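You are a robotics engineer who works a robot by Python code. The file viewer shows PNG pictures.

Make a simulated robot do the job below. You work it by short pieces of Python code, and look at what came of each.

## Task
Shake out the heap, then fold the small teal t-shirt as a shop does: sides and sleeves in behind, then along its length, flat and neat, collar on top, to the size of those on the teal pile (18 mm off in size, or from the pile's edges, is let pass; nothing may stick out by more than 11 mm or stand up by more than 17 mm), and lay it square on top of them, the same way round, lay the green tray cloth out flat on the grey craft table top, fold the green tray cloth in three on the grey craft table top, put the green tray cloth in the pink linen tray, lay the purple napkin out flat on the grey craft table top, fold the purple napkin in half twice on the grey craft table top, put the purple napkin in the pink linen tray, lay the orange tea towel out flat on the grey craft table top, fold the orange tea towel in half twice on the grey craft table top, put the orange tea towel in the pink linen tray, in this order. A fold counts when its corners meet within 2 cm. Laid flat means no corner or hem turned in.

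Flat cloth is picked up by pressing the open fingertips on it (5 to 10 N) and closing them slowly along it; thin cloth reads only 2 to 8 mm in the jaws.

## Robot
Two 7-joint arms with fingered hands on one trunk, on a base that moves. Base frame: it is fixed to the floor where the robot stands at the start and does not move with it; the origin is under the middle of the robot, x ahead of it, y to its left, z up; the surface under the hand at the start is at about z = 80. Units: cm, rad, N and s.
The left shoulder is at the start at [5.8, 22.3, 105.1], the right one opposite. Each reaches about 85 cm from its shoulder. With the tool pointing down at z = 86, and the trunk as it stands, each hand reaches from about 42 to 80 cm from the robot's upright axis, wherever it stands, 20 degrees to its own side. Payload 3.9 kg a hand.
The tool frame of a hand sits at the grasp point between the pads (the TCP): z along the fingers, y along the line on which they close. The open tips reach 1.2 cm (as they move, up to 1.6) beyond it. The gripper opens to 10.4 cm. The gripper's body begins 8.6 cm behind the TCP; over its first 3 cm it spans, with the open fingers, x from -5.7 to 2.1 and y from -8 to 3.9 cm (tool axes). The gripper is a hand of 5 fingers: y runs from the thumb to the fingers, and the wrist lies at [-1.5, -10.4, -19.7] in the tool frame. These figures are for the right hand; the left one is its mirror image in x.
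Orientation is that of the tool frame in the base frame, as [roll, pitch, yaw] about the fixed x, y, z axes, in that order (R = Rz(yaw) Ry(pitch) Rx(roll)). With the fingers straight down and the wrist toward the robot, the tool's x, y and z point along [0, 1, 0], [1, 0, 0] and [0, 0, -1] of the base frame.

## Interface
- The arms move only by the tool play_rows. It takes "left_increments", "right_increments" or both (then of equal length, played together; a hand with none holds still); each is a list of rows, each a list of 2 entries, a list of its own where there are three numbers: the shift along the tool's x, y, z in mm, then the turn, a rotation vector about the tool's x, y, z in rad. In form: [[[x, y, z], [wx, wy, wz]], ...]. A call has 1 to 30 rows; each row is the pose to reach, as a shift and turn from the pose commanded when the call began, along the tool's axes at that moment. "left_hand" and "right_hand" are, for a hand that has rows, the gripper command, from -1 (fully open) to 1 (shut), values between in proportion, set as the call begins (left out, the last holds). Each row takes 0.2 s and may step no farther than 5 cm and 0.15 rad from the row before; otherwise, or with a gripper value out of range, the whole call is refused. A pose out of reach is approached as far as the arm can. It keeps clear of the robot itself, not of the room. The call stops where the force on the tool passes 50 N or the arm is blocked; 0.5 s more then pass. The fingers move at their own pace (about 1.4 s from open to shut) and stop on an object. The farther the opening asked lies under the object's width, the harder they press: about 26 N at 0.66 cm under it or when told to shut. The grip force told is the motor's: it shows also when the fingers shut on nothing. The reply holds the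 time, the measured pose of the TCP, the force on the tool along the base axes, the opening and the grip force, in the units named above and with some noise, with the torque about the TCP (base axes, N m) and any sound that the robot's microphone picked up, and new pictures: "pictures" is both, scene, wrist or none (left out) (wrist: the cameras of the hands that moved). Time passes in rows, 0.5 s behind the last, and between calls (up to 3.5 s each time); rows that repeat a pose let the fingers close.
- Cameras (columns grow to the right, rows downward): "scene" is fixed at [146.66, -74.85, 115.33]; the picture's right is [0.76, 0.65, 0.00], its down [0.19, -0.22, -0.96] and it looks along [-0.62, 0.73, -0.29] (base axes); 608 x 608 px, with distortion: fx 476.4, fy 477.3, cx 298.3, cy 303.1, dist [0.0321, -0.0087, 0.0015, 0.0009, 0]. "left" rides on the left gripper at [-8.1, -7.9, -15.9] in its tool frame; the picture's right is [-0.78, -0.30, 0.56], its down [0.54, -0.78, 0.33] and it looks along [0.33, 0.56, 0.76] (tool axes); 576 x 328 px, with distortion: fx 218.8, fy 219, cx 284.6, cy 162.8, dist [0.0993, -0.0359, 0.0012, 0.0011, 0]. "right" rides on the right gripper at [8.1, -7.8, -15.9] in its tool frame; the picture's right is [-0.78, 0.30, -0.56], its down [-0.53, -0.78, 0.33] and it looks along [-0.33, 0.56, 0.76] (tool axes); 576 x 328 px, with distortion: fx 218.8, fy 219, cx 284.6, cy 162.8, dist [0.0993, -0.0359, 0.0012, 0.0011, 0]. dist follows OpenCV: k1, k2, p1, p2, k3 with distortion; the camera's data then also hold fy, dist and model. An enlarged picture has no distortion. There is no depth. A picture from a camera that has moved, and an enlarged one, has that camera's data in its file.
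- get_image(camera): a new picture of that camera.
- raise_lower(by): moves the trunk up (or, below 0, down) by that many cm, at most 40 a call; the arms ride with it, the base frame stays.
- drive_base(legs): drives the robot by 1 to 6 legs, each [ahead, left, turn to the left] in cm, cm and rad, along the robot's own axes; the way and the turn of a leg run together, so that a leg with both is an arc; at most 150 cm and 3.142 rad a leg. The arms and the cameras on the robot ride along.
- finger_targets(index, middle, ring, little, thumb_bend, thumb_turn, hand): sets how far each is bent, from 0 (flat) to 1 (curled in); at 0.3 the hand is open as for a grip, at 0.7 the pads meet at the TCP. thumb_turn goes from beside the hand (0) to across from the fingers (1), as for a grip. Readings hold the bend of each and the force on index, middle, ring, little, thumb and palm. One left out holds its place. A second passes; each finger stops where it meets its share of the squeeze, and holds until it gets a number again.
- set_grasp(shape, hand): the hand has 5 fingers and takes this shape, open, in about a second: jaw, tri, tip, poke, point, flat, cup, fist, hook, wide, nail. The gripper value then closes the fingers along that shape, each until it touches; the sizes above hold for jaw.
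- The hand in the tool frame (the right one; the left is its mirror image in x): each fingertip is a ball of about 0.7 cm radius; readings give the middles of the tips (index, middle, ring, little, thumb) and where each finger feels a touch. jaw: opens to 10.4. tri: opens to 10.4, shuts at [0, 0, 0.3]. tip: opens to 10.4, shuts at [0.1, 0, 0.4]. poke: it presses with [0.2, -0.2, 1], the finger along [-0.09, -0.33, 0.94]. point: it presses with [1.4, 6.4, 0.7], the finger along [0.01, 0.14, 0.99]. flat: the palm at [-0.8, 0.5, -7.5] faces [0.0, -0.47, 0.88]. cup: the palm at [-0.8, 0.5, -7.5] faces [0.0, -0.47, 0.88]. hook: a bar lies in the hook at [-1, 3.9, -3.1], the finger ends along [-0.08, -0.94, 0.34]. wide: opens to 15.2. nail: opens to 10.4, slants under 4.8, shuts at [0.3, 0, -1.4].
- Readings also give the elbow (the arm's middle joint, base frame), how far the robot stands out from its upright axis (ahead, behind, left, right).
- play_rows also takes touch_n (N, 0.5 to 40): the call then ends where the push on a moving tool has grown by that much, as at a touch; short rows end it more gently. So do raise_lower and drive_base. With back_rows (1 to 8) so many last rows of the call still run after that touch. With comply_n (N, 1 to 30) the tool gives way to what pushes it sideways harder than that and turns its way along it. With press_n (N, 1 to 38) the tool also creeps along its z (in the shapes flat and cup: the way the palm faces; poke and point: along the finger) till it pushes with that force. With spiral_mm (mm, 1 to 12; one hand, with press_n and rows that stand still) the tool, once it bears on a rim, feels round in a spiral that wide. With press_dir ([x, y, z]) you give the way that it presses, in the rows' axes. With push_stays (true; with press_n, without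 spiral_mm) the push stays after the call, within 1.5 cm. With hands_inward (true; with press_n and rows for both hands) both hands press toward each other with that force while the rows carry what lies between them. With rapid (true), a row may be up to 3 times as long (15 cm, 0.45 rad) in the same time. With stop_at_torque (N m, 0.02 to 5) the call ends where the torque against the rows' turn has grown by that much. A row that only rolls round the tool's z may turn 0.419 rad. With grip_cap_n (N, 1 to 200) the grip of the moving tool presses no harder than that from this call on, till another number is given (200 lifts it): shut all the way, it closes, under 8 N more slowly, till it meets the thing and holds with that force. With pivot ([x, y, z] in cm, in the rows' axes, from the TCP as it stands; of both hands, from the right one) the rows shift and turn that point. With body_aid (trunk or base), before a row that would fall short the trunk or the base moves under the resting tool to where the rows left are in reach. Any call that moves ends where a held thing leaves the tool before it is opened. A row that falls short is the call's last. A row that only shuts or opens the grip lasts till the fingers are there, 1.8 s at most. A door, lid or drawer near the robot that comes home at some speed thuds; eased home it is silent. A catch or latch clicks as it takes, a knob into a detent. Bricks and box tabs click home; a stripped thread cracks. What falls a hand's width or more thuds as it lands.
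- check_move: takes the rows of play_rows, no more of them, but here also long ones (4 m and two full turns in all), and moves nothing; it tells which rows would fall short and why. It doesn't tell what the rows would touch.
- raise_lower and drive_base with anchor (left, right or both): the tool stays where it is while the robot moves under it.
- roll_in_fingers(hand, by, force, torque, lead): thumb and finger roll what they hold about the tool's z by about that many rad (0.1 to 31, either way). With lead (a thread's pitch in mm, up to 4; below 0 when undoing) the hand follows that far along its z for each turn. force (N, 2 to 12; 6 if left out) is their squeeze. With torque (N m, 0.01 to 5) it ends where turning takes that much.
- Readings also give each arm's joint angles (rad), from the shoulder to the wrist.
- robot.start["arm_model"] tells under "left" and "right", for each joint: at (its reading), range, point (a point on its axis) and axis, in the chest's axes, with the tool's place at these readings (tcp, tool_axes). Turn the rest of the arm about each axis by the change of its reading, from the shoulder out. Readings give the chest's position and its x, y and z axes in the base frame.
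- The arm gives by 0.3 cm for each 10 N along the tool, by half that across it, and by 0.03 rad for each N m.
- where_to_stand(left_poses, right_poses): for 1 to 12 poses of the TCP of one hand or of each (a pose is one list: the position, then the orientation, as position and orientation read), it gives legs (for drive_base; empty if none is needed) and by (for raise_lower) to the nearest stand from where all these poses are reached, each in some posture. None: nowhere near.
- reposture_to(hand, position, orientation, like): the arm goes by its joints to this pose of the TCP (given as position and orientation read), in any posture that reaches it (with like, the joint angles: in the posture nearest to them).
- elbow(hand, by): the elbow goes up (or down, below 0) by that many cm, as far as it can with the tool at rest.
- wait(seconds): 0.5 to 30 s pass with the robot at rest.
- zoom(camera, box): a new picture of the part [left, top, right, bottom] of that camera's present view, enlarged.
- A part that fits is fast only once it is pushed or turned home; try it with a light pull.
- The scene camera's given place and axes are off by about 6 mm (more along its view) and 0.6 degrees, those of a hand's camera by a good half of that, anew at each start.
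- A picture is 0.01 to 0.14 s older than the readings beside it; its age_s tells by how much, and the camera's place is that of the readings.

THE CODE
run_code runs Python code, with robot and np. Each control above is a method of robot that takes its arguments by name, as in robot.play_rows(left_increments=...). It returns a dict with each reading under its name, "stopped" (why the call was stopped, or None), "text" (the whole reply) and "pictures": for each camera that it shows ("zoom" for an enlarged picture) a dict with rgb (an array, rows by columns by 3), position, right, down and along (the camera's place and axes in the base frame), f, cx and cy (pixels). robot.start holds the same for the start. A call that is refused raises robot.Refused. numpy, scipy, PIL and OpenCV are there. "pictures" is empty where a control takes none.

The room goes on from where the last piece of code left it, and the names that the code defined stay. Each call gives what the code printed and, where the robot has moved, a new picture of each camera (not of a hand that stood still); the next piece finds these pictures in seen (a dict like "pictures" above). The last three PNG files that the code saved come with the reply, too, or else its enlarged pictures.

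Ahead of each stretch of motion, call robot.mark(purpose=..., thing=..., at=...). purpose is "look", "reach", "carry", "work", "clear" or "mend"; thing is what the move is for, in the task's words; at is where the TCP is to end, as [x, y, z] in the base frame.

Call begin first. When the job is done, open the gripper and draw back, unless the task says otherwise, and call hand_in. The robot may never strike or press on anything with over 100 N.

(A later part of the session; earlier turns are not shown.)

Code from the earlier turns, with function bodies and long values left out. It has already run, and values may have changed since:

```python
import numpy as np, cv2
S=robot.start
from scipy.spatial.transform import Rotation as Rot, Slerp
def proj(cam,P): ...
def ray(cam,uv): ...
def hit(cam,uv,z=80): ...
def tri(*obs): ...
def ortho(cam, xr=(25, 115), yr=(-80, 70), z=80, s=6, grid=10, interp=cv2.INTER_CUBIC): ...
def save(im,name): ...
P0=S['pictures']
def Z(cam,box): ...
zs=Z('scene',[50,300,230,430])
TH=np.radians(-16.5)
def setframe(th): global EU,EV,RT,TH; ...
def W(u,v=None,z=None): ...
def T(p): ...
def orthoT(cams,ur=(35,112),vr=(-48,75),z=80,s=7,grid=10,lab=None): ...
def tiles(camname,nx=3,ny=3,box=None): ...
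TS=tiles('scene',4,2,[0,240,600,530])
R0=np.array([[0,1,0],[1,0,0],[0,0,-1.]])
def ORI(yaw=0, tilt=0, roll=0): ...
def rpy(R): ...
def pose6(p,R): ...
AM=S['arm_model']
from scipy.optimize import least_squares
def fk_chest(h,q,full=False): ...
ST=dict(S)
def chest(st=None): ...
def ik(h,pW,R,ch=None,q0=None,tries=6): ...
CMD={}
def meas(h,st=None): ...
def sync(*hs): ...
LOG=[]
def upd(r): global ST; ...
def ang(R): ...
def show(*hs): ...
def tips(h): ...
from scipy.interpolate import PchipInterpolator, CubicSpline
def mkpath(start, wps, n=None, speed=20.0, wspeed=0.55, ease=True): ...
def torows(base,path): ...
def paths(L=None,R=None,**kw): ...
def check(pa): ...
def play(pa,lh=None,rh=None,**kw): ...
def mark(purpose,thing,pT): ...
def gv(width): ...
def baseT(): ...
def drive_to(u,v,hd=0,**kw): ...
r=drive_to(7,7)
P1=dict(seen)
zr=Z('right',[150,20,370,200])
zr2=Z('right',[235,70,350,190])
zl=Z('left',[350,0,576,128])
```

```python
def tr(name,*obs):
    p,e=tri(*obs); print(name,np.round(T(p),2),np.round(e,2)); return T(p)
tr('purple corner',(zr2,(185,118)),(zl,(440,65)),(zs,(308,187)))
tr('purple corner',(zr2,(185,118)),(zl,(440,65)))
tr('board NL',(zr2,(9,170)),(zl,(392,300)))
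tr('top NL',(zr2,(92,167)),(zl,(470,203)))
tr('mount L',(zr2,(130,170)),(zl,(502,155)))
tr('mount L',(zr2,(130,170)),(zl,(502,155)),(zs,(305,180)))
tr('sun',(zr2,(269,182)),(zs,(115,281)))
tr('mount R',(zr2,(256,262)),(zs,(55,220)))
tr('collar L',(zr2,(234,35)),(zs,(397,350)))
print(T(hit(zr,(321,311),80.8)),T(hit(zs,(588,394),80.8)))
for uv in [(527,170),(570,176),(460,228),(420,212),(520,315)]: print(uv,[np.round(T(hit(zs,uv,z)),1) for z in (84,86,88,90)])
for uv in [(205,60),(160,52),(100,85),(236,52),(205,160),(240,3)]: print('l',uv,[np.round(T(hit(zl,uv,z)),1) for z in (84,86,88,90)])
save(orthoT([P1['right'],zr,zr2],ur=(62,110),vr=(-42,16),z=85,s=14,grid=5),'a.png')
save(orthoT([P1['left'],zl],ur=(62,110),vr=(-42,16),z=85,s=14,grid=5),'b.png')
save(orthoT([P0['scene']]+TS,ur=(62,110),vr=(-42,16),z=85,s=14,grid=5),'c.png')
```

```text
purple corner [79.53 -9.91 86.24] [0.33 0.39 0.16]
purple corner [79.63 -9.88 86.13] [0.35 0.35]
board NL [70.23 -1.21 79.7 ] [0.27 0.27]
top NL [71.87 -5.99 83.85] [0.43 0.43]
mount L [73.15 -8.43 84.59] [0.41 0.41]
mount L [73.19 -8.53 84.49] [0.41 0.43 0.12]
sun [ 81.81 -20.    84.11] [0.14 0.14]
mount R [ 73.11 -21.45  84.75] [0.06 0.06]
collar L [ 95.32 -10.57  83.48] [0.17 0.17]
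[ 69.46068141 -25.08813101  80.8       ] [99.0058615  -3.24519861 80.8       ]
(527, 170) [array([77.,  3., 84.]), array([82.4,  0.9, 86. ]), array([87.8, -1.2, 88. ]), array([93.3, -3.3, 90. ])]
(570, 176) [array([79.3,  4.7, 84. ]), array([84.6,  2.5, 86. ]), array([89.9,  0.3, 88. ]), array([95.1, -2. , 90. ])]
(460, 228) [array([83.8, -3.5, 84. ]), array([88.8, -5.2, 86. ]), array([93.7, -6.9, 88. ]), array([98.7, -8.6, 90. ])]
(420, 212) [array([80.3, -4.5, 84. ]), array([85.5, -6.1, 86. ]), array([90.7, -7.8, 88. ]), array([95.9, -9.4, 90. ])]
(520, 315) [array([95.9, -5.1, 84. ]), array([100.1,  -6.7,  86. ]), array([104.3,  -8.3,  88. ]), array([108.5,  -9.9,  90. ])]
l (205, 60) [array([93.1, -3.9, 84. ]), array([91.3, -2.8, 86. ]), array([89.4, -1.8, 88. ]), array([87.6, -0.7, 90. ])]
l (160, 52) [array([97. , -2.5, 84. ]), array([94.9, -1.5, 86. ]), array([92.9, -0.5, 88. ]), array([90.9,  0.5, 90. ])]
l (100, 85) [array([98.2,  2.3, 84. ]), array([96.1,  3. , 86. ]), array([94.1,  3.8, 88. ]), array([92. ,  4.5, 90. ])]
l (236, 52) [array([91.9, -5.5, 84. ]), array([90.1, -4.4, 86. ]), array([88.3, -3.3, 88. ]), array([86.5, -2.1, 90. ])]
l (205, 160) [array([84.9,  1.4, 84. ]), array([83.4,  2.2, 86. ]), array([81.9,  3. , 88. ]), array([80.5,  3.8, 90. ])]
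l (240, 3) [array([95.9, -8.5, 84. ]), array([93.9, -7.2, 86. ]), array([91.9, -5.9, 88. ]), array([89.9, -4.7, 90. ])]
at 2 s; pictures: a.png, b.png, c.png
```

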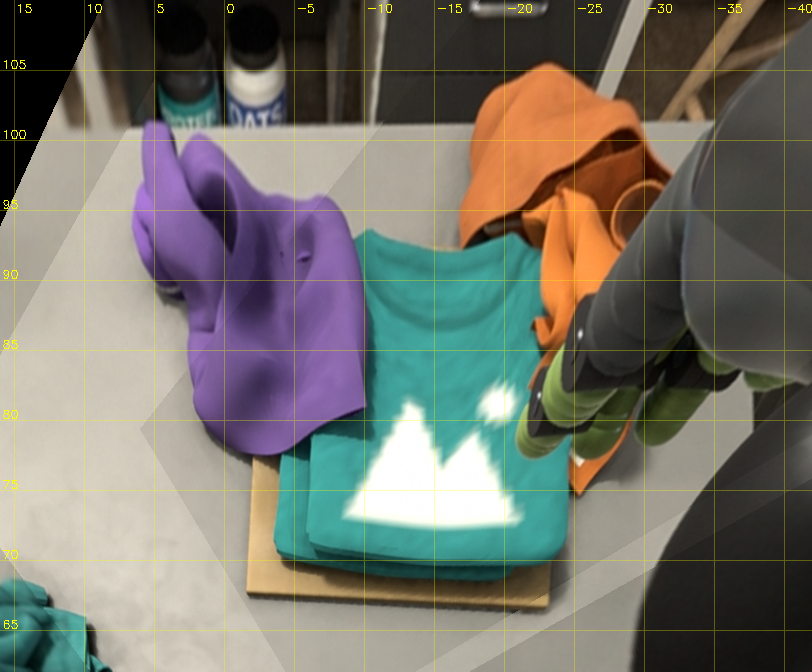

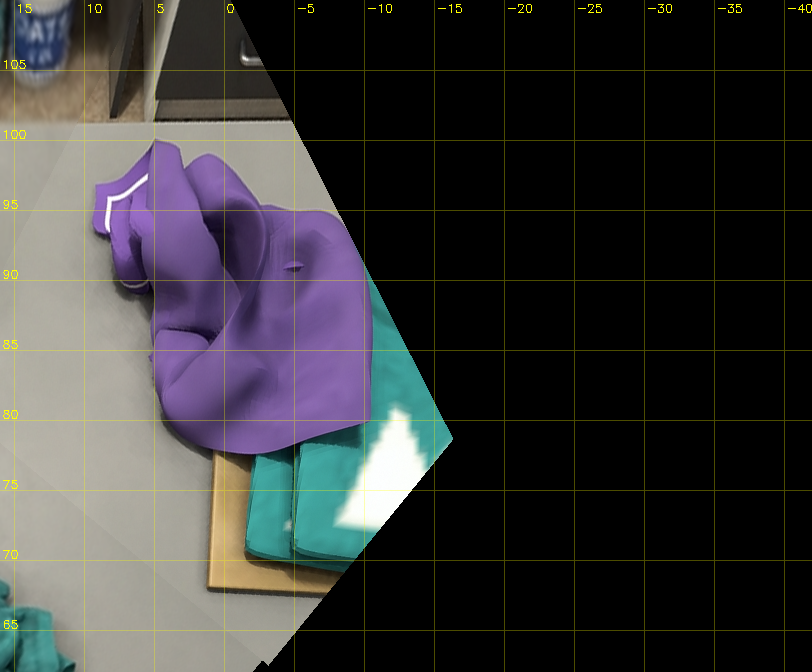

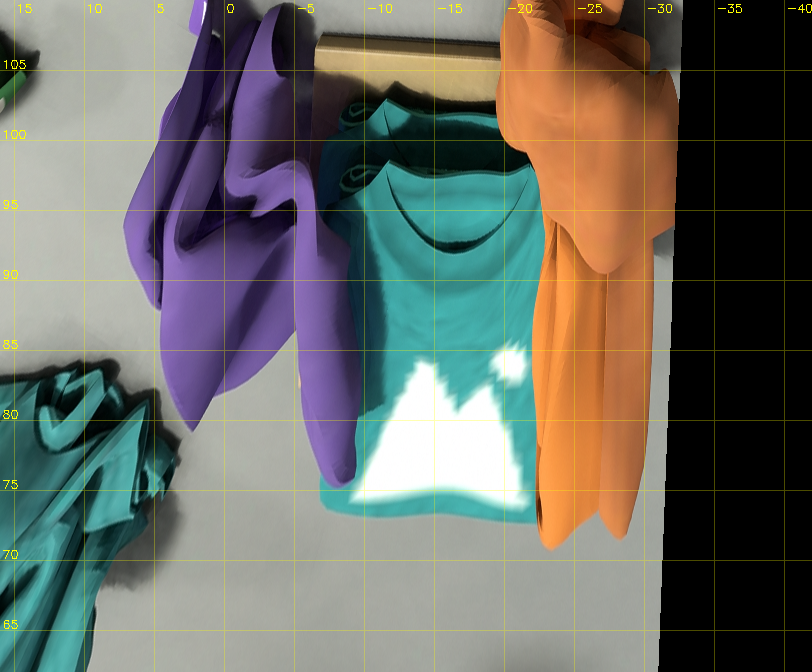

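```python
Rg=ORI(20,15)
pa=paths(R=[((70,-5,104),ORI(10,8)),((83,1,96),Rg)])
print(check(pa)['text'])
print(check(paths(R=[((83,1,96),Rg),((86,2.5,83.5),Rg)]))['text'])
r=play(pa,rh=gv(8.5)); show('right'); print(tips('right'))
zr=Z('right',[130,60,400,260])
```

```text
every row is in reach
right fingertips at the last pose, as now bent (base frame): [[85.5, -21.7, 97.3], [85.7, -23.4, 97.2], [85.7, -25.1, 97.6], [85.1, -26.6, 99.4], [74.2, -23.0, 94.4]]
every row is in reach
right fingertips at the last pose, as now bent (base frame): [[88.8, -21.1, 84.8], [89.0, -22.8, 84.7], [89.0, -24.5, 85.1], [88.4, -26.1, 86.9], [77.6, -22.4, 81.9]]
R T [83.02  0.93 96.03] ytr [19.7 15.1 -0.1] F [0.4 0.1 0.9] w 8.66 gf 0.0 ff [0.0, 0.1, 0.0, 0.0, 0.0, 0.0] q [ 1.73  0.3  -1.24  1.01 -2.09  0.98 -2.73]
  t 5.3 stopped None
[[ 8.74175922e+01  3.09963561e+00  9.69935150e+01]
 [ 8.80181176e+01  1.53012697e+00  9.69012545e+01]
 [ 8.84122032e+01  6.77931382e-02  9.73565306e+01]
 [ 8.86366161e+01 -1.57118671e+00  9.87781437e+01]
 [ 7.84813522e+01 -7.22401788e-01  9.44483540e+01]]
at 5 s; pictures: scene, right, 044_zoom.png
```

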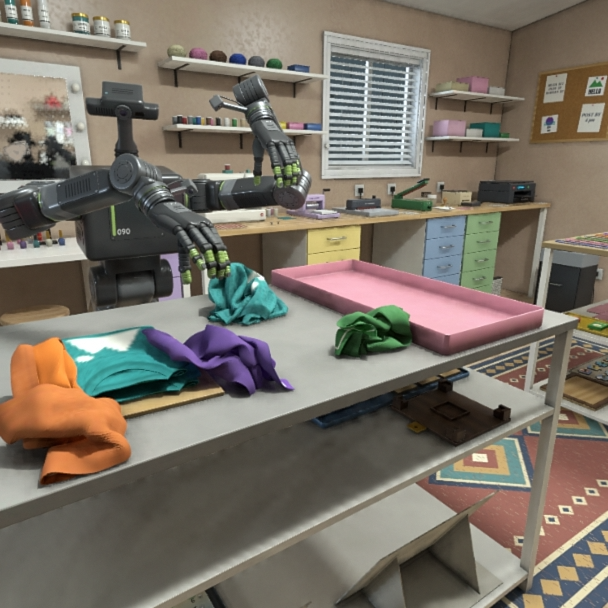

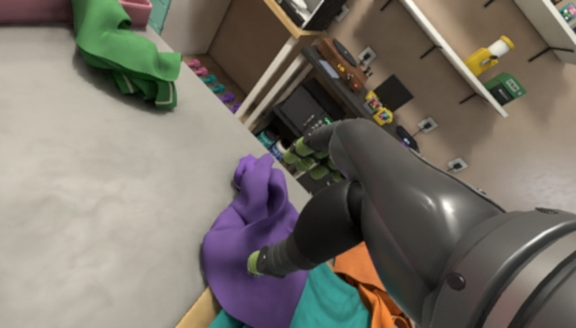

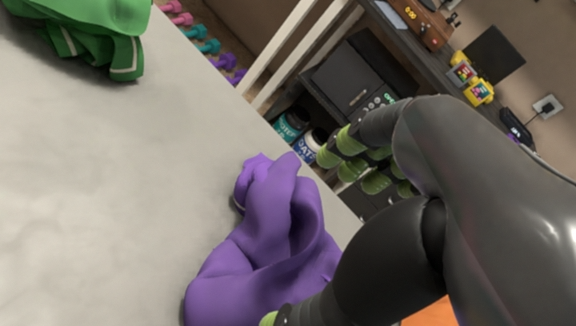

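```python
np.set_printoptions(precision=2,suppress=True,linewidth=170)
CAL=[]
def boxaround(cam,pT,half):
    uv=proj(cam,W(pT)); return [uv[0]-half,uv[1]-half,uv[0]+half,uv[1]+half]
SC=P0['scene']
CAL.append((tips('right'),Z('scene',boxaround(SC,tips('right').mean(0),50))))
def hold(hs,n=2,lh=None,rh=None,**kw):
    return play({h:[CMD[h]]*n for h in hs},lh=lh,rh=rh,**kw)
r=play(paths(R=[((86,2.6,82.6),Rg)],speed=12)); show('right')
r=hold(['right'],2,rh=1); show('right'); print(tips('right'))
zs2=Z('scene',[130,290,310,420])
```

```text
R T [85.99  2.64 82.47] ytr [19.8 15.  -0.1] F [-0.4 -0.4  0.4] w 8.66 gf 0.0 ff [0.0, 0.0, 0.0, 0.1, 0.1, 0.0] q [ 1.55  0.17 -1.31  0.75 -2.14  0.71 -2.8 ]
  t 7.1 stopped None
R T [86.    2.64 82.45] ytr [19.8 15.1 -0.1] F [-0.5  0.5 -0.8] w 6.83 gf 0.1 ff [0.0, 0.0, 0.0, 0.0, 0.0, 0.1] q [ 1.55  0.17 -1.31  0.76 -2.14  0.71 -2.79]
  t 8.0 stopped None
[[89.6   4.56 83.14]
 [89.95  2.93 83.1 ]
 [90.41  1.4  83.43]
 [90.49 -0.17 84.46]
 [82.22  1.25 81.03]]
at 8 s; pictures: scene, right, 046_zoom.png, 049_zoom.png
```

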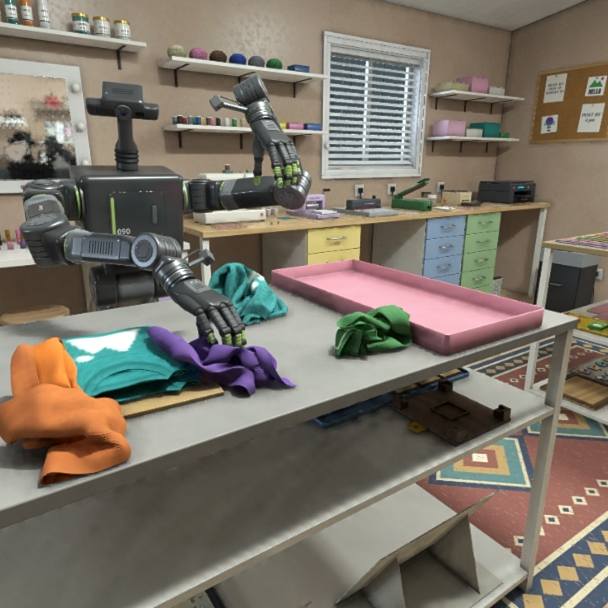

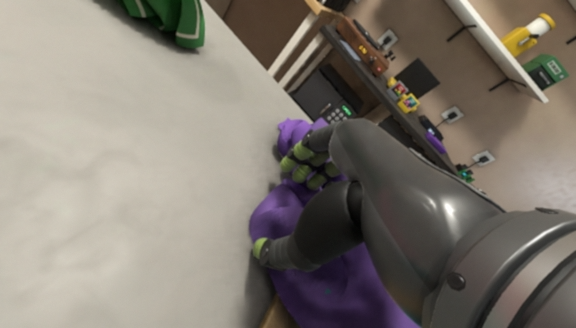

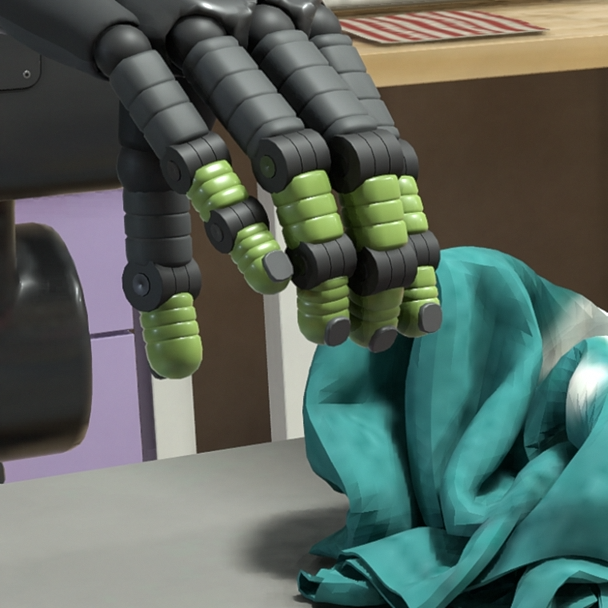

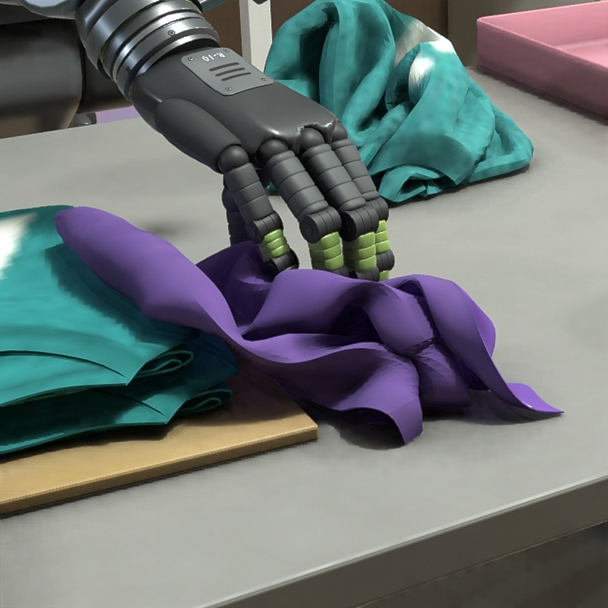

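```python
r=hold(['right'],1,rh=1); show('right'); print(tips('right')); print(r['text'])
```

```text
R T [86.01  2.63 82.44] ytr [19.8 15.1 -0.1] F [ 0.4  0.1 -0.7] w 0.0 gf 26.1 ff [0.0, 0.0, 0.0, 0.1, 0.0, 0.1] q [ 1.55  0.17 -1.31  0.76 -2.14  0.71 -2.79]
  t 11.9 stopped None
[[86.06  3.36 82.15]
 [86.38  1.47 82.1 ]
 [86.85  0.09 82.44]
 [90.87 -0.08 84.71]
 [85.89  2.71 82.45]]
t: 11.9
left_position: [66.36, 7.96, 110.84]
left_orientation: [-3.137, 0.001, 1.295]
left_wrist_force: [0.2, -0.4, 0.0]
left_mean force: [-0.06, 0.67, 0.37]
left_ft_torque: [0.03, 0.03, 0.0]
left_grip_width: 10.37
left_gripper_force: 0.0
left_shape: jaw
left_bend: [0.3, 0.3, 0.3, 0.3, 0.3, 0.97]
left_finger forces: [0.0, 0.1, 0.0, 0.0, 0.0, 0.1]
left_fingertips: [[-0.58, 5.85, 0.27], [1.13, 5.91, 0.43], [2.79, 5.98, -0.01], [4.28, 5.7, -1.85], [0.09, -5.84, 0.19]]
left_joint angles: [1.812, 0.562, -0.768, 1.644, 1.073, -2.021, 0.768]
left_elbow: [52.47, 32.15, 108.22]
right_position: [83.21, -21.91, 82.44]
right_orientation: [2.878, 0.002, 1.627]
right_wrist_force: [0.4, 0.0, -0.7]
right_mean force: [0.15, 0.16, 0.04]
right_ft_torque: [0.02, 0.01, 0.0]
right_grip_width: 0.0
right_gripper_force: 26.1
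right_shape: jaw
right_bend: [0.7, 0.72, 0.72, 0.45, 0.71, 1.0]
right_finger forces: [0.0, 0.0, 0.0, 0.1, 0.0, 0.1]
right_fingertips: [[0.68, 0.21, 0.36], [-1.21, -0.13, 0.32], [-2.67, -0.06, -0.01], [-4.19, 4.13, -1.23], [0.12, -0.08, -0.03]]
right_joint angles: [1.55, 0.169, -1.309, 0.756, -2.142, 0.709, -2.794]
right_elbow: [38.47, -30.75, 99.19]
right joints allow a turn about the tool's z of: [0.873, 0.0]
trunk travel left (down, up): [-17.5, 21.6]
robot x, y, heading: [9.0, 4.62, -0.276]
stands out: [84.6, 42.4, 46.7, 33.4]
chest position: [10.93, 3.89, 105.47]
chest axes: [[0.9472, -0.2702, -0.1729], [0.2742, 0.9617, -0.0007], [0.1665, -0.0468, 0.9849]]
at 12 s; pictures: scene, right
```

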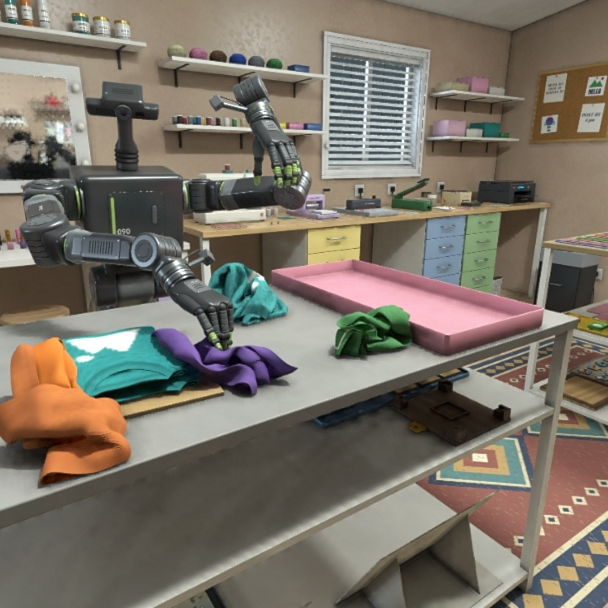

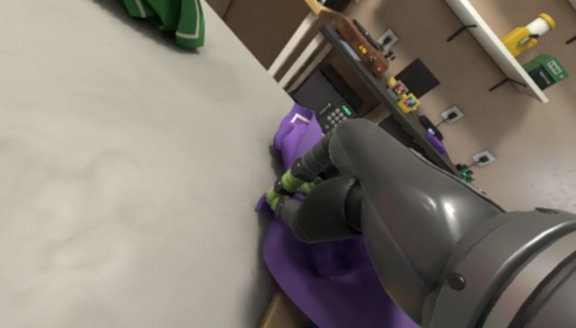

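```python
a=Z('right',[230,150,340,250]); b=Z('scene',[180,310,260,380]); c=Z('left',[370,0,500,90])
```

```text
at 12 s; pictures: 053_zoom.png, 054_zoom.png, 055_zoom.png
```

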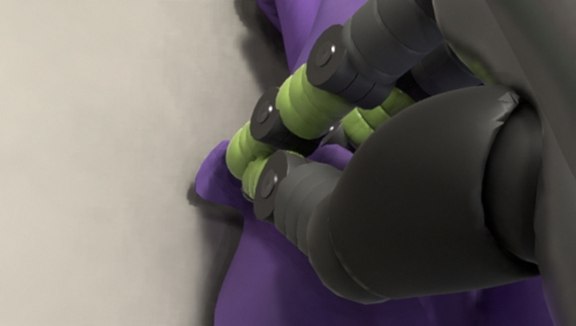

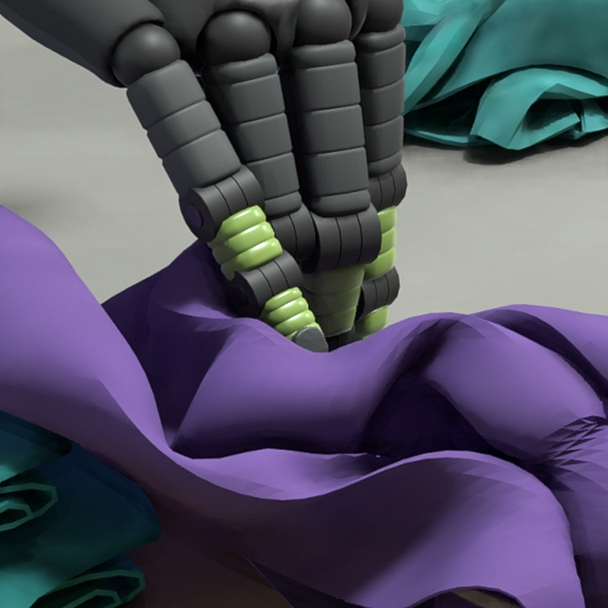

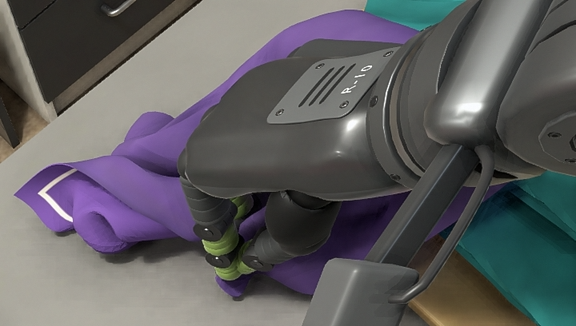

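```python
mark('carry','purple napkin',(55,-19,88))
pa=paths(R=[((85,4,92),Rg),((76,4,110),ORI(15,20))],speed=16)
print(check(pa)['text'][:200])
r=play(pa); show('right')
```

```text
every row is in reach
right fingertips at the last pose, as now bent (base frame): [[74.4, -17.0, 109.8], [74.0, -18.9, 109.8], [73.8, -20.4, 110.0], [77.3, -22.1, 112.6], [73.9, -17.6, 110.0]]
R T [ 76.15   3.98 109.93] ytr [15.2 20.  -0.1] F [-0.8  0.9 -0.5] w 0.0 gf 25.6 ff [0.1, 0.0, 0.1, 0.1, 0.0, 0.0] q [ 1.93  0.32 -1.21  1.28 -2.15  1.25 -2.44]
  t 14.7 stopped None
at 15 s; pictures: scene, right
```

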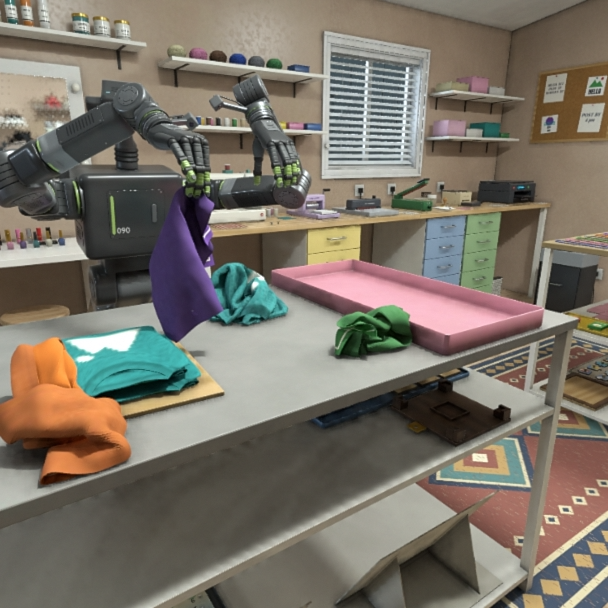

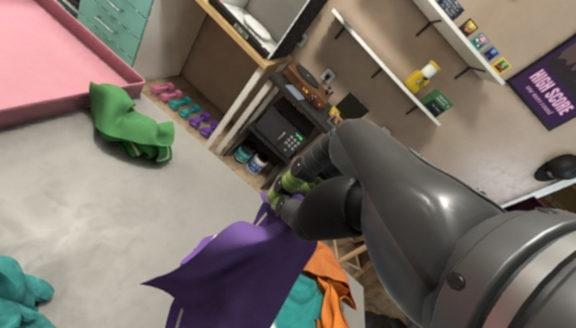

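```python
a=Z('scene',[100,170,290,360]); b=Z('scene',[0,320,240,480]); c=Z('left',[380,0,576,130])
print(T(hit(seen['scene'],(177,343),82)))
```

```text
[78.04 -3.43 82.  ]
at 18 s; pictures: 059_zoom.png, 060_zoom.png, 061_zoom.png
```

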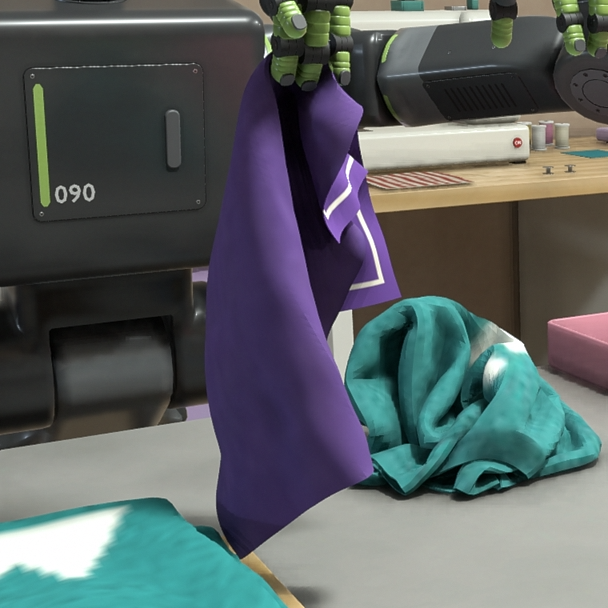

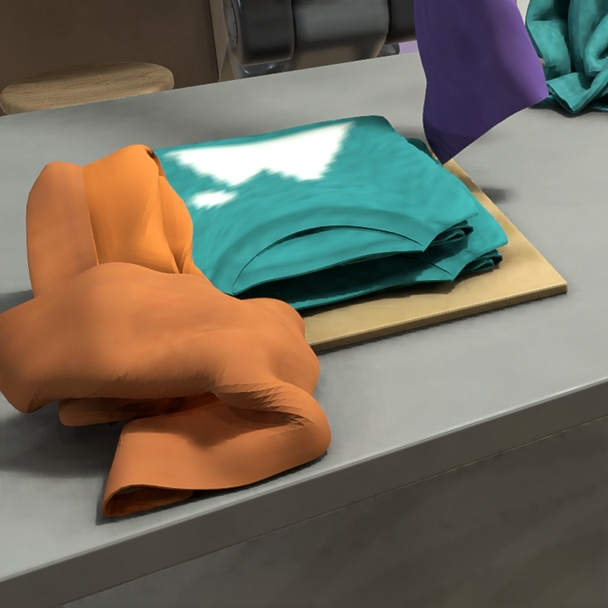

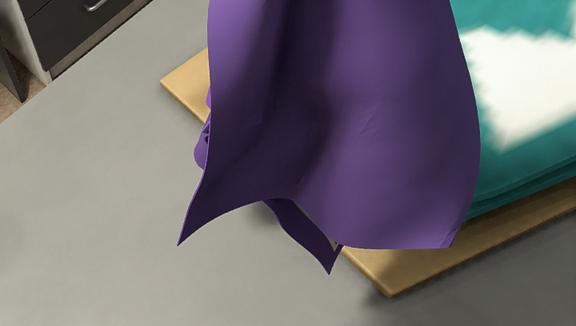

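```python
pa=paths(R=[((62,-10,112),ORI(5,12)),((51,-29,108),ORI(-5,5)),((50.5,-28,98),ORI(-5,2)),((50,-23,86),ORI(0,0))],speed=20)
print(check(pa)['text'][:200])
r=play(pa); show('right')
```

```text
every row is in reach
right fingertips at the last pose, as now bent (base frame): [[41.8, -35.7, 85.7], [41.0, -37.5, 85.8], [40.6, -38.8, 86.1], [44.1, -41.6, 87.3], [41.4, -36.1, 86.1]]
R T [ 49.9  -23.17  85.89] ytr [ 0.1  0.3 -0.2] F [-0.1 -0.3  0.5] w 0.0 gf 25.7 ff [0.0, 0.0, 0.1, 0.0, 0.0, 0.0] q [ 1.42  1.43 -1.21  2.37 -2.1   1.26 -2.14]
  t 23.1 stopped None
at 23 s; pictures: scene, right
```

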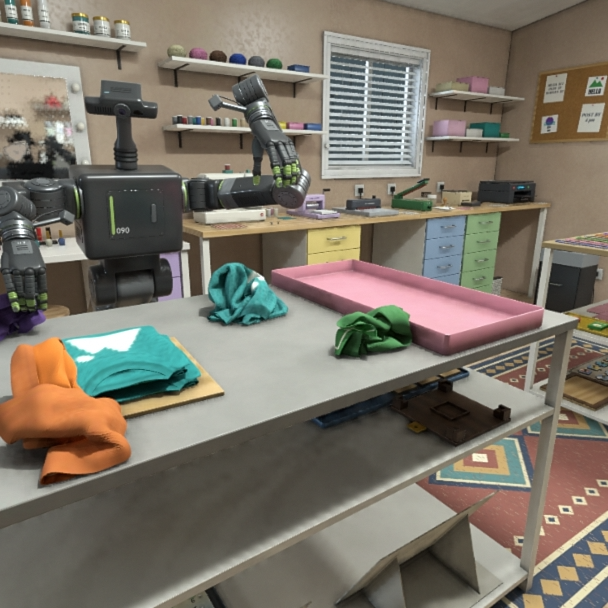

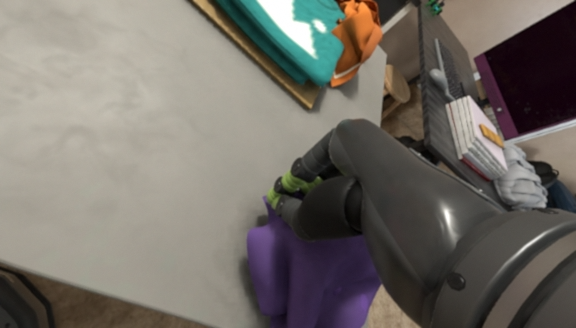

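```python
a=Z('right',[200,170,420,328]); b=Z('scene',[0,280,90,360])
save(orthoT([seen['right'],a],ur=(30,80),vr=(-45,5),z=81,s=12,grid=5),'a.png'); save(a['rgb'],'b.png'); save(b['rgb'],'c.png')
```

```text
at 23 s; pictures: a.png, b.png, c.png
```

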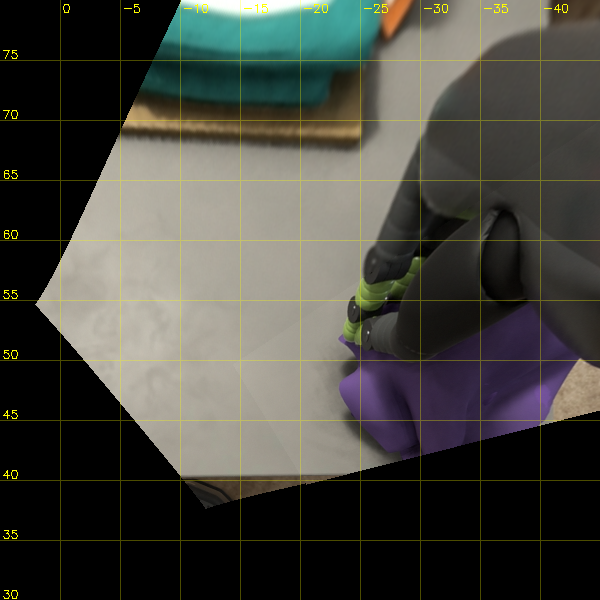

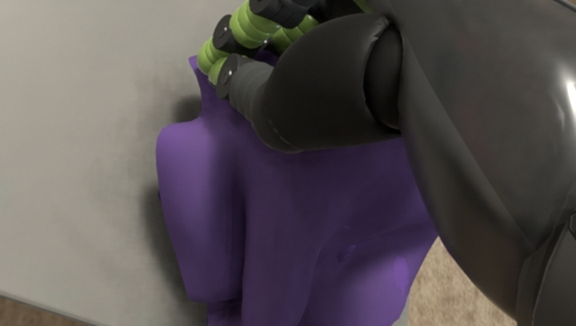

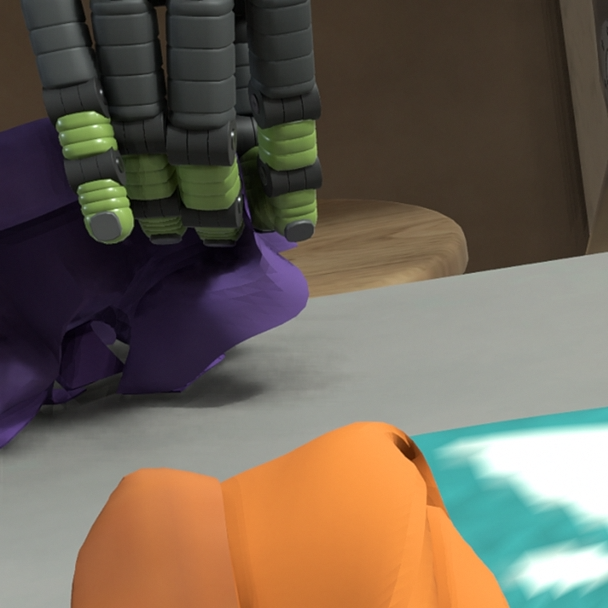

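```python
r=play(paths(R=[((56.5,-22.5,84),ORI(0,0))],speed=10))
mark('clear','purple napkin',(60,-22,98))
r=hold(['right'],1,rh=gv(8)); show('right')
mark('reach','orange tea towel',(84,-30,85))
pa=paths(R=[((57,-22,93),ORI(0,0)),((66,-26,101),ORI(-12,3))],speed=18)
r=play(pa); show('right')
a=Z('right',[120,40,400,328])
```

```text
R T [ 56.56 -22.56  84.07] ytr [ 0.1  0.3 -0.2] F [-0.6 -0.2  0.7] w 8.29 gf 0.1 ff [0.0, 0.0, 0.1, 0.0, 0.1, 0.1] q [ 1.49  1.26 -1.32  2.14 -2.15  1.22 -2.18]
  t 26.1 stopped None
R T [ 65.8  -25.94 101.27] ytr [-12.1   2.8  -0.2] F [-0.8 -0.1  0.5] w 8.29 gf 0.1 ff [0.0, 0.0, 0.0, 0.0, 0.1, 0.1] q [ 1.8   1.   -1.16  1.69 -2.02  1.57 -2.32]
  t 28.1 stopped None
at 28 s; pictures: scene, right, 070_zoom.png
```

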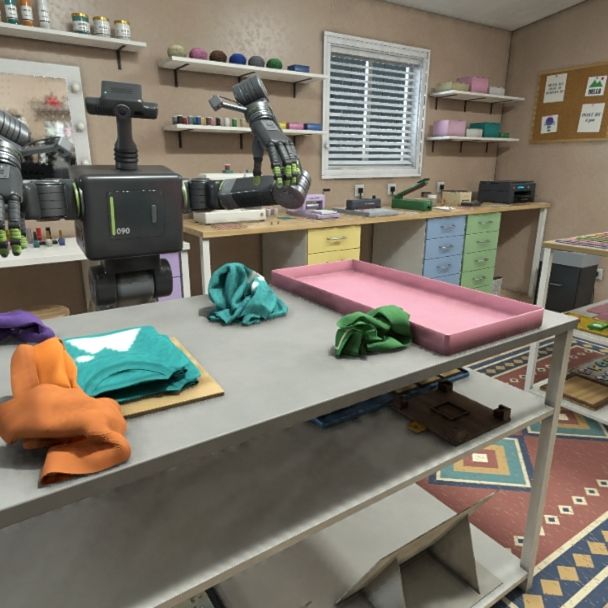

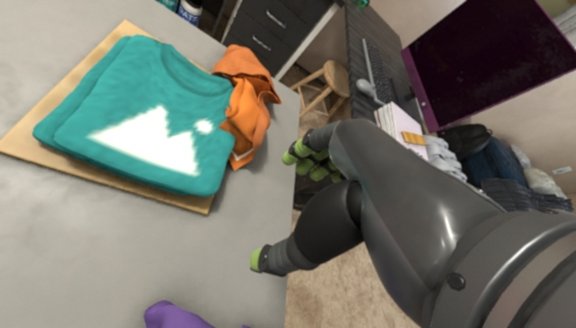

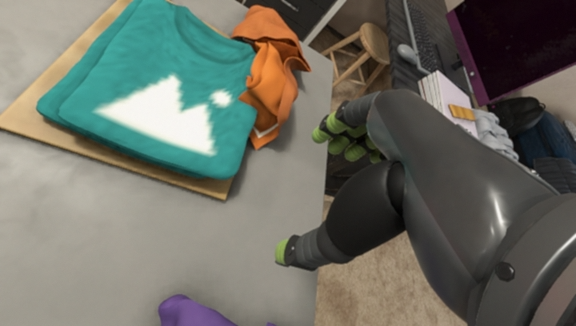

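```python
PILE_R=[seen['right'],Z('right',[0,10,260,220]),Z('right',[25,25,150,170]),Z('right',[130,40,245,200])]
zo=Z('right',[195,35,300,180])
save(orthoT(PILE_R,ur=(62,104),vr=(-36,4),z=84.3,s=20,grid=5),'a.png'); save(zo['rgb'],'b.png')
zso=Z('scene',[0,325,150,490]); save(zso['rgb'],'c.png')
```

```text
at 28 s; pictures: a.png, b.png, c.png
```

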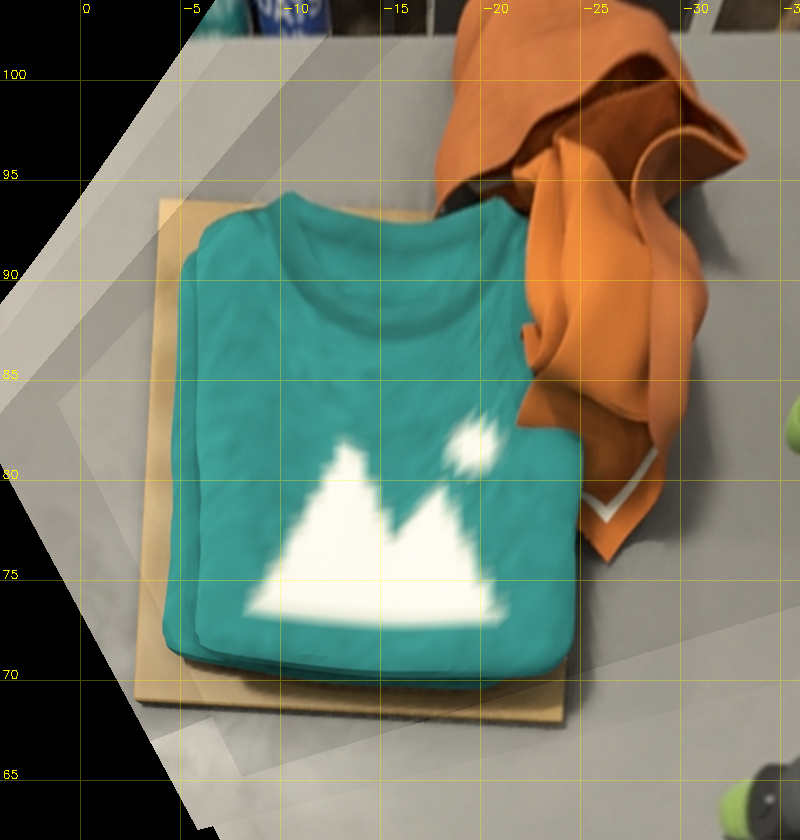

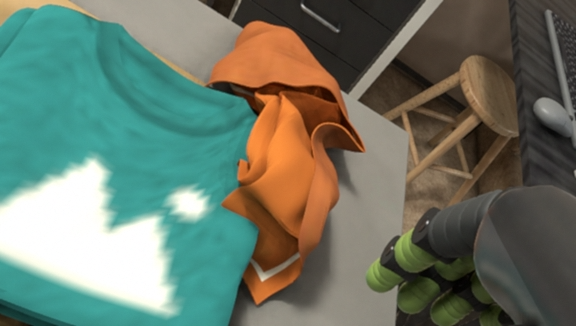

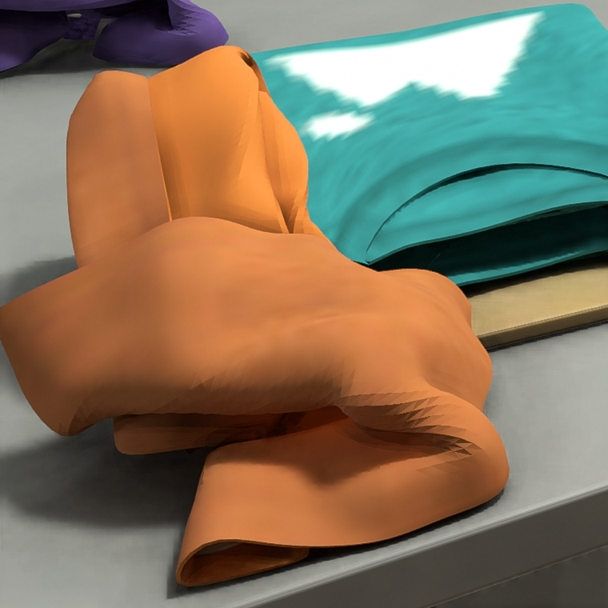

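```python
tr('hump',(zo,(243,165)),(zso,(243,52))); tr('far corner',(zo,(364,150)),(zso,(0,315)))
Rg=ORI(-12,10)
pa=paths(R=[((78,-28.3,94),Rg),((81.5,-28.7,88),Rg),((82,-28.8,83.3),Rg)],speed=15)
print(check(pa)['text'][:300])
r=play(pa); show('right')
r=hold(['right'],1,rh=1); show('right')
a=Z('right',[180,100,380,270])
```

```text
hump [ 83.46 -22.57  88.66] [0.91 0.91]
far corner [ 95.5  -32.99  85.  ] [0.09 0.09]
every row is in reach
right fingertips at the last pose, as now bent (base frame): [[74.8, -52.6, 83.9], [74.0, -54.2, 83.9], [73.3, -55.6, 84.3], [72.4, -56.9, 85.8], [66.3, -48.7, 82.3]]
R T [ 82.13 -28.85  83.52] ytr [-11.9  10.    0.1] F [ 0.4 -0.5 -0.4] w 8.29 gf 0.0 ff [0.0, 0.0, 0.0, 0.1, 0.0, 0.0] q [ 1.53  0.72 -1.29  1.06 -2.26  0.93 -2.45]
  t 30.8 stopped None
R T [ 82.11 -28.86  83.54] ytr [-11.9  10.    0.1] F [ 0.   0.  -0.4] w 0.0 gf 0.1 ff [0.0, 0.1, 0.0, 0.1, 0.0, 0.1] q [ 1.53  0.72 -1.29  1.06 -2.26  0.93 -2.45]
  t 33.9 stopped None
at 34 s; pictures: scene, right, 080_zoom.png
```

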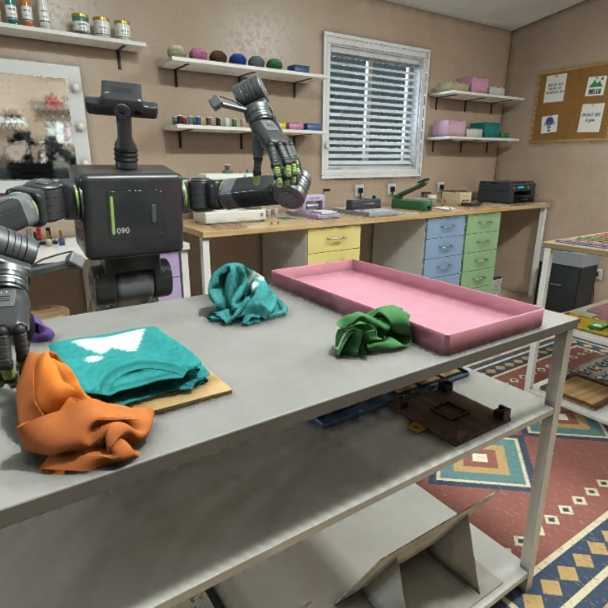

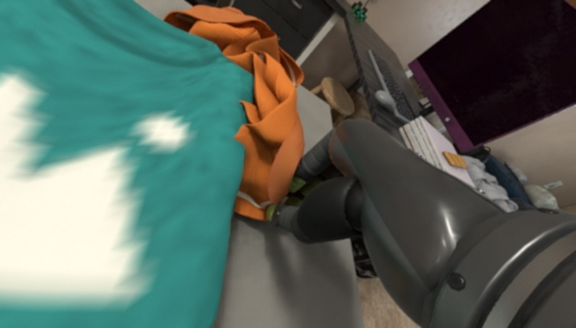

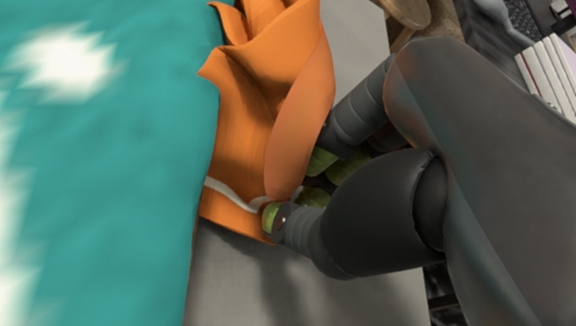

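```python
b=Z('scene',[0,310,250,490]); c=Z('scene',[0,330,90,420]); d=Z('left',[400,0,576,130])
print(r['text'])
print('board far-left before',T(hit(SC,(224,390),80.5)),'now',T(hit(SC,(232,389),80.5)))
```

```text
t: 33.9
left_position: [66.38, 7.93, 110.81]
left_orientation: [-3.137, -0.001, 1.295]
left_wrist_force: [-0.8, -0.1, 0.3]
left_mean force: [0.08, -0.01, 0.04]
left_ft_torque: [0.01, 0.02, 0.01]
left_grip_width: 10.37
left_gripper_force: 0.1
left_shape: jaw
left_bend: [0.3, 0.3, 0.3, 0.3, 0.3, 0.97]
left_finger forces: [0.0, 0.0, 0.0, 0.0, 0.0, 0.1]
left_fingertips: [[-0.58, 5.85, 0.27], [1.13, 5.91, 0.43], [2.79, 5.98, -0.01], [4.28, 5.7, -1.85], [0.09, -5.84, 0.19]]
left_joint angles: [1.801, 0.565, -0.77, 1.648, 1.07, -2.014, 0.768]
left_elbow: [51.95, 32.37, 108.41]
right_position: [70.53, -50.99, 83.54]
right_orientation: [2.967, -0.002, 1.076]
right_wrist_force: [0.0, 0.0, -0.4]
right_mean force: [-0.02, -0.15, 0.01]
right_ft_torque: [0.0, 0.0, -0.03]
right_grip_width: 0.0
right_gripper_force: 0.1
right_shape: jaw
right_bend: [0.69, 0.71, 0.71, 0.72, 0.69, 1.0]
right_finger forces: [0.0, 0.1, 0.0, 0.1, 0.0, 0.1]
right_fingertips: [[0.6, 0.43, 0.55], [-1.08, 0.0, 0.44], [-2.71, 0.21, 0.03], [-4.3, 0.19, -1.22], [-0.05, -0.99, 0.29]]
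right_joint angles: [1.527, 0.719, -1.288, 1.065, -2.264, 0.929, -2.452]
right_elbow: [27.14, -45.09, 100.45]
right joints allow a turn about the tool's z of: [1.222, -0.349]
trunk travel left (down, up): [-17.5, 21.6]
robot x, y, heading: [9.0, 4.62, -0.276]
stands out: [77.9, 42.3, 46.6, 49.6]
chest position: [10.89, 3.78, 105.79]
chest axes: [[0.9479, -0.2702, -0.1689], [0.2742, 0.9617, 0.0005], [0.1622, -0.0468, 0.9856]]
board far-left before [98.   -2.83 80.5 ] now [98.38 -1.62 80.5 ]
at 37 s; pictures: 082_zoom.png, 083_zoom.png, 084_zoom.png
```

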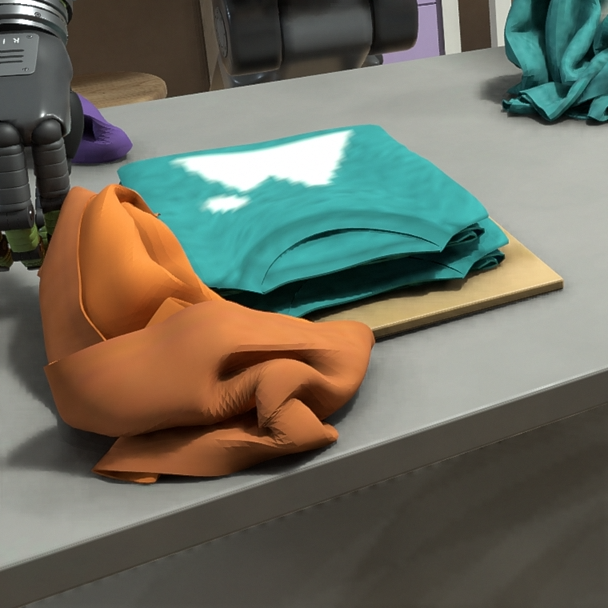

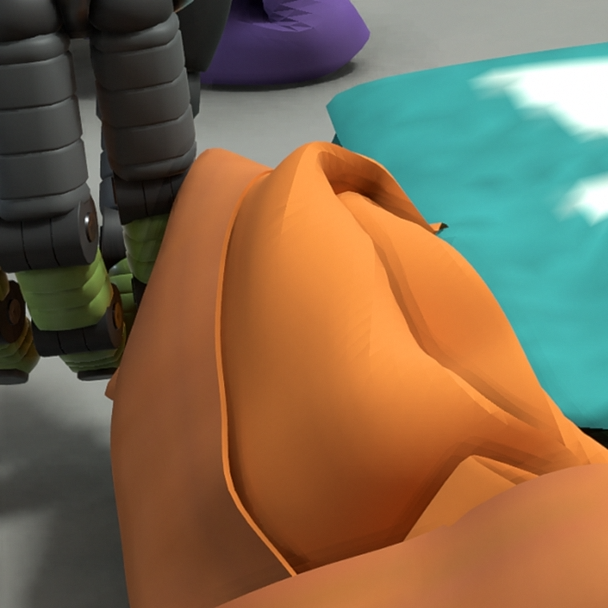

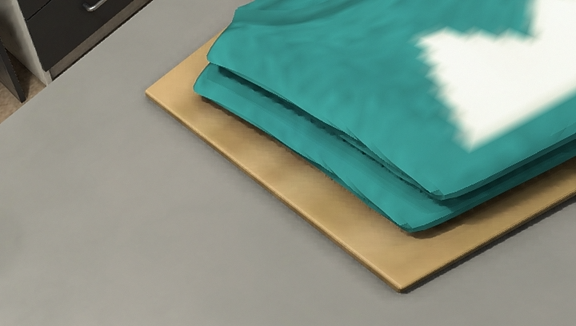

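```python
a=Z('right',[225,160,325,240]); g=robot.get_image(camera='right'); print(g.keys()); print(g['text'][:1500])
```

```text
dict_keys(['stopped', 'text', 'taken', 'pictures'])
taken
at 37 s; pictures: 085_zoom.png
```

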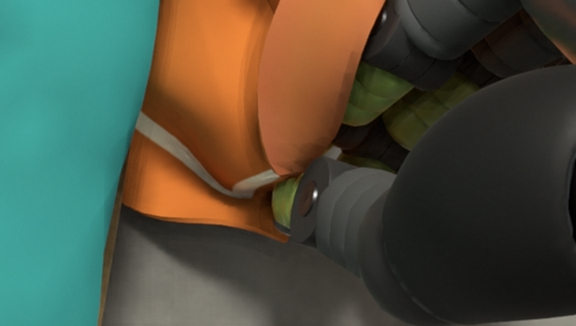

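```python
mark('carry','orange tea towel',(62,-34,86))
pa=paths(R=[((83,-31,92),Rg),((84,-33,104),ORI(-12,18))],speed=12)
print(check(pa)['text'][:100])
r=play(pa); show('right')
```

```text
every row is in reach
right fingertips at the last pose, as now bent (base frame): [[71.8, -55.1, 10
R T [ 83.95 -32.95 104.24] ytr [-12.   18.1  -0.2] F [ 0.2  0.8 -1.9] w 0.0 gf 25.4 ff [0.1, 0.0, 0.0, 0.0, 0.0, 0.0] q [ 1.86  0.69 -1.22  0.9  -2.15  1.07 -2.71]
  t 40.6 stopped None
at 41 s; pictures: scene, right
```

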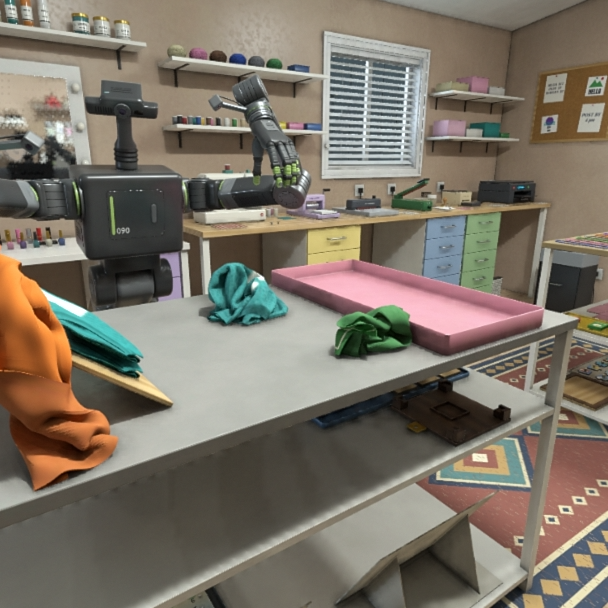

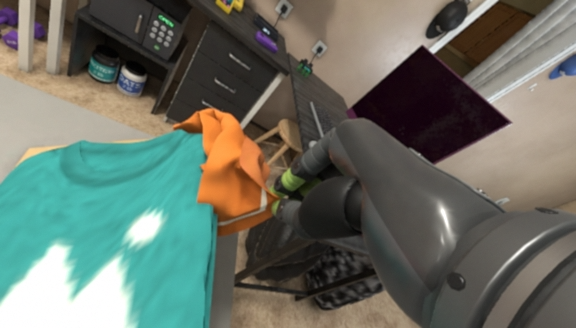

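```python
a=Z('right',[130,90,330,290]); b=Z('scene',[0,240,200,440]); c=Z('left',[376,0,576,140])
```

```text
at 45 s; pictures: 090_zoom.png, 091_zoom.png, 092_zoom.png
```

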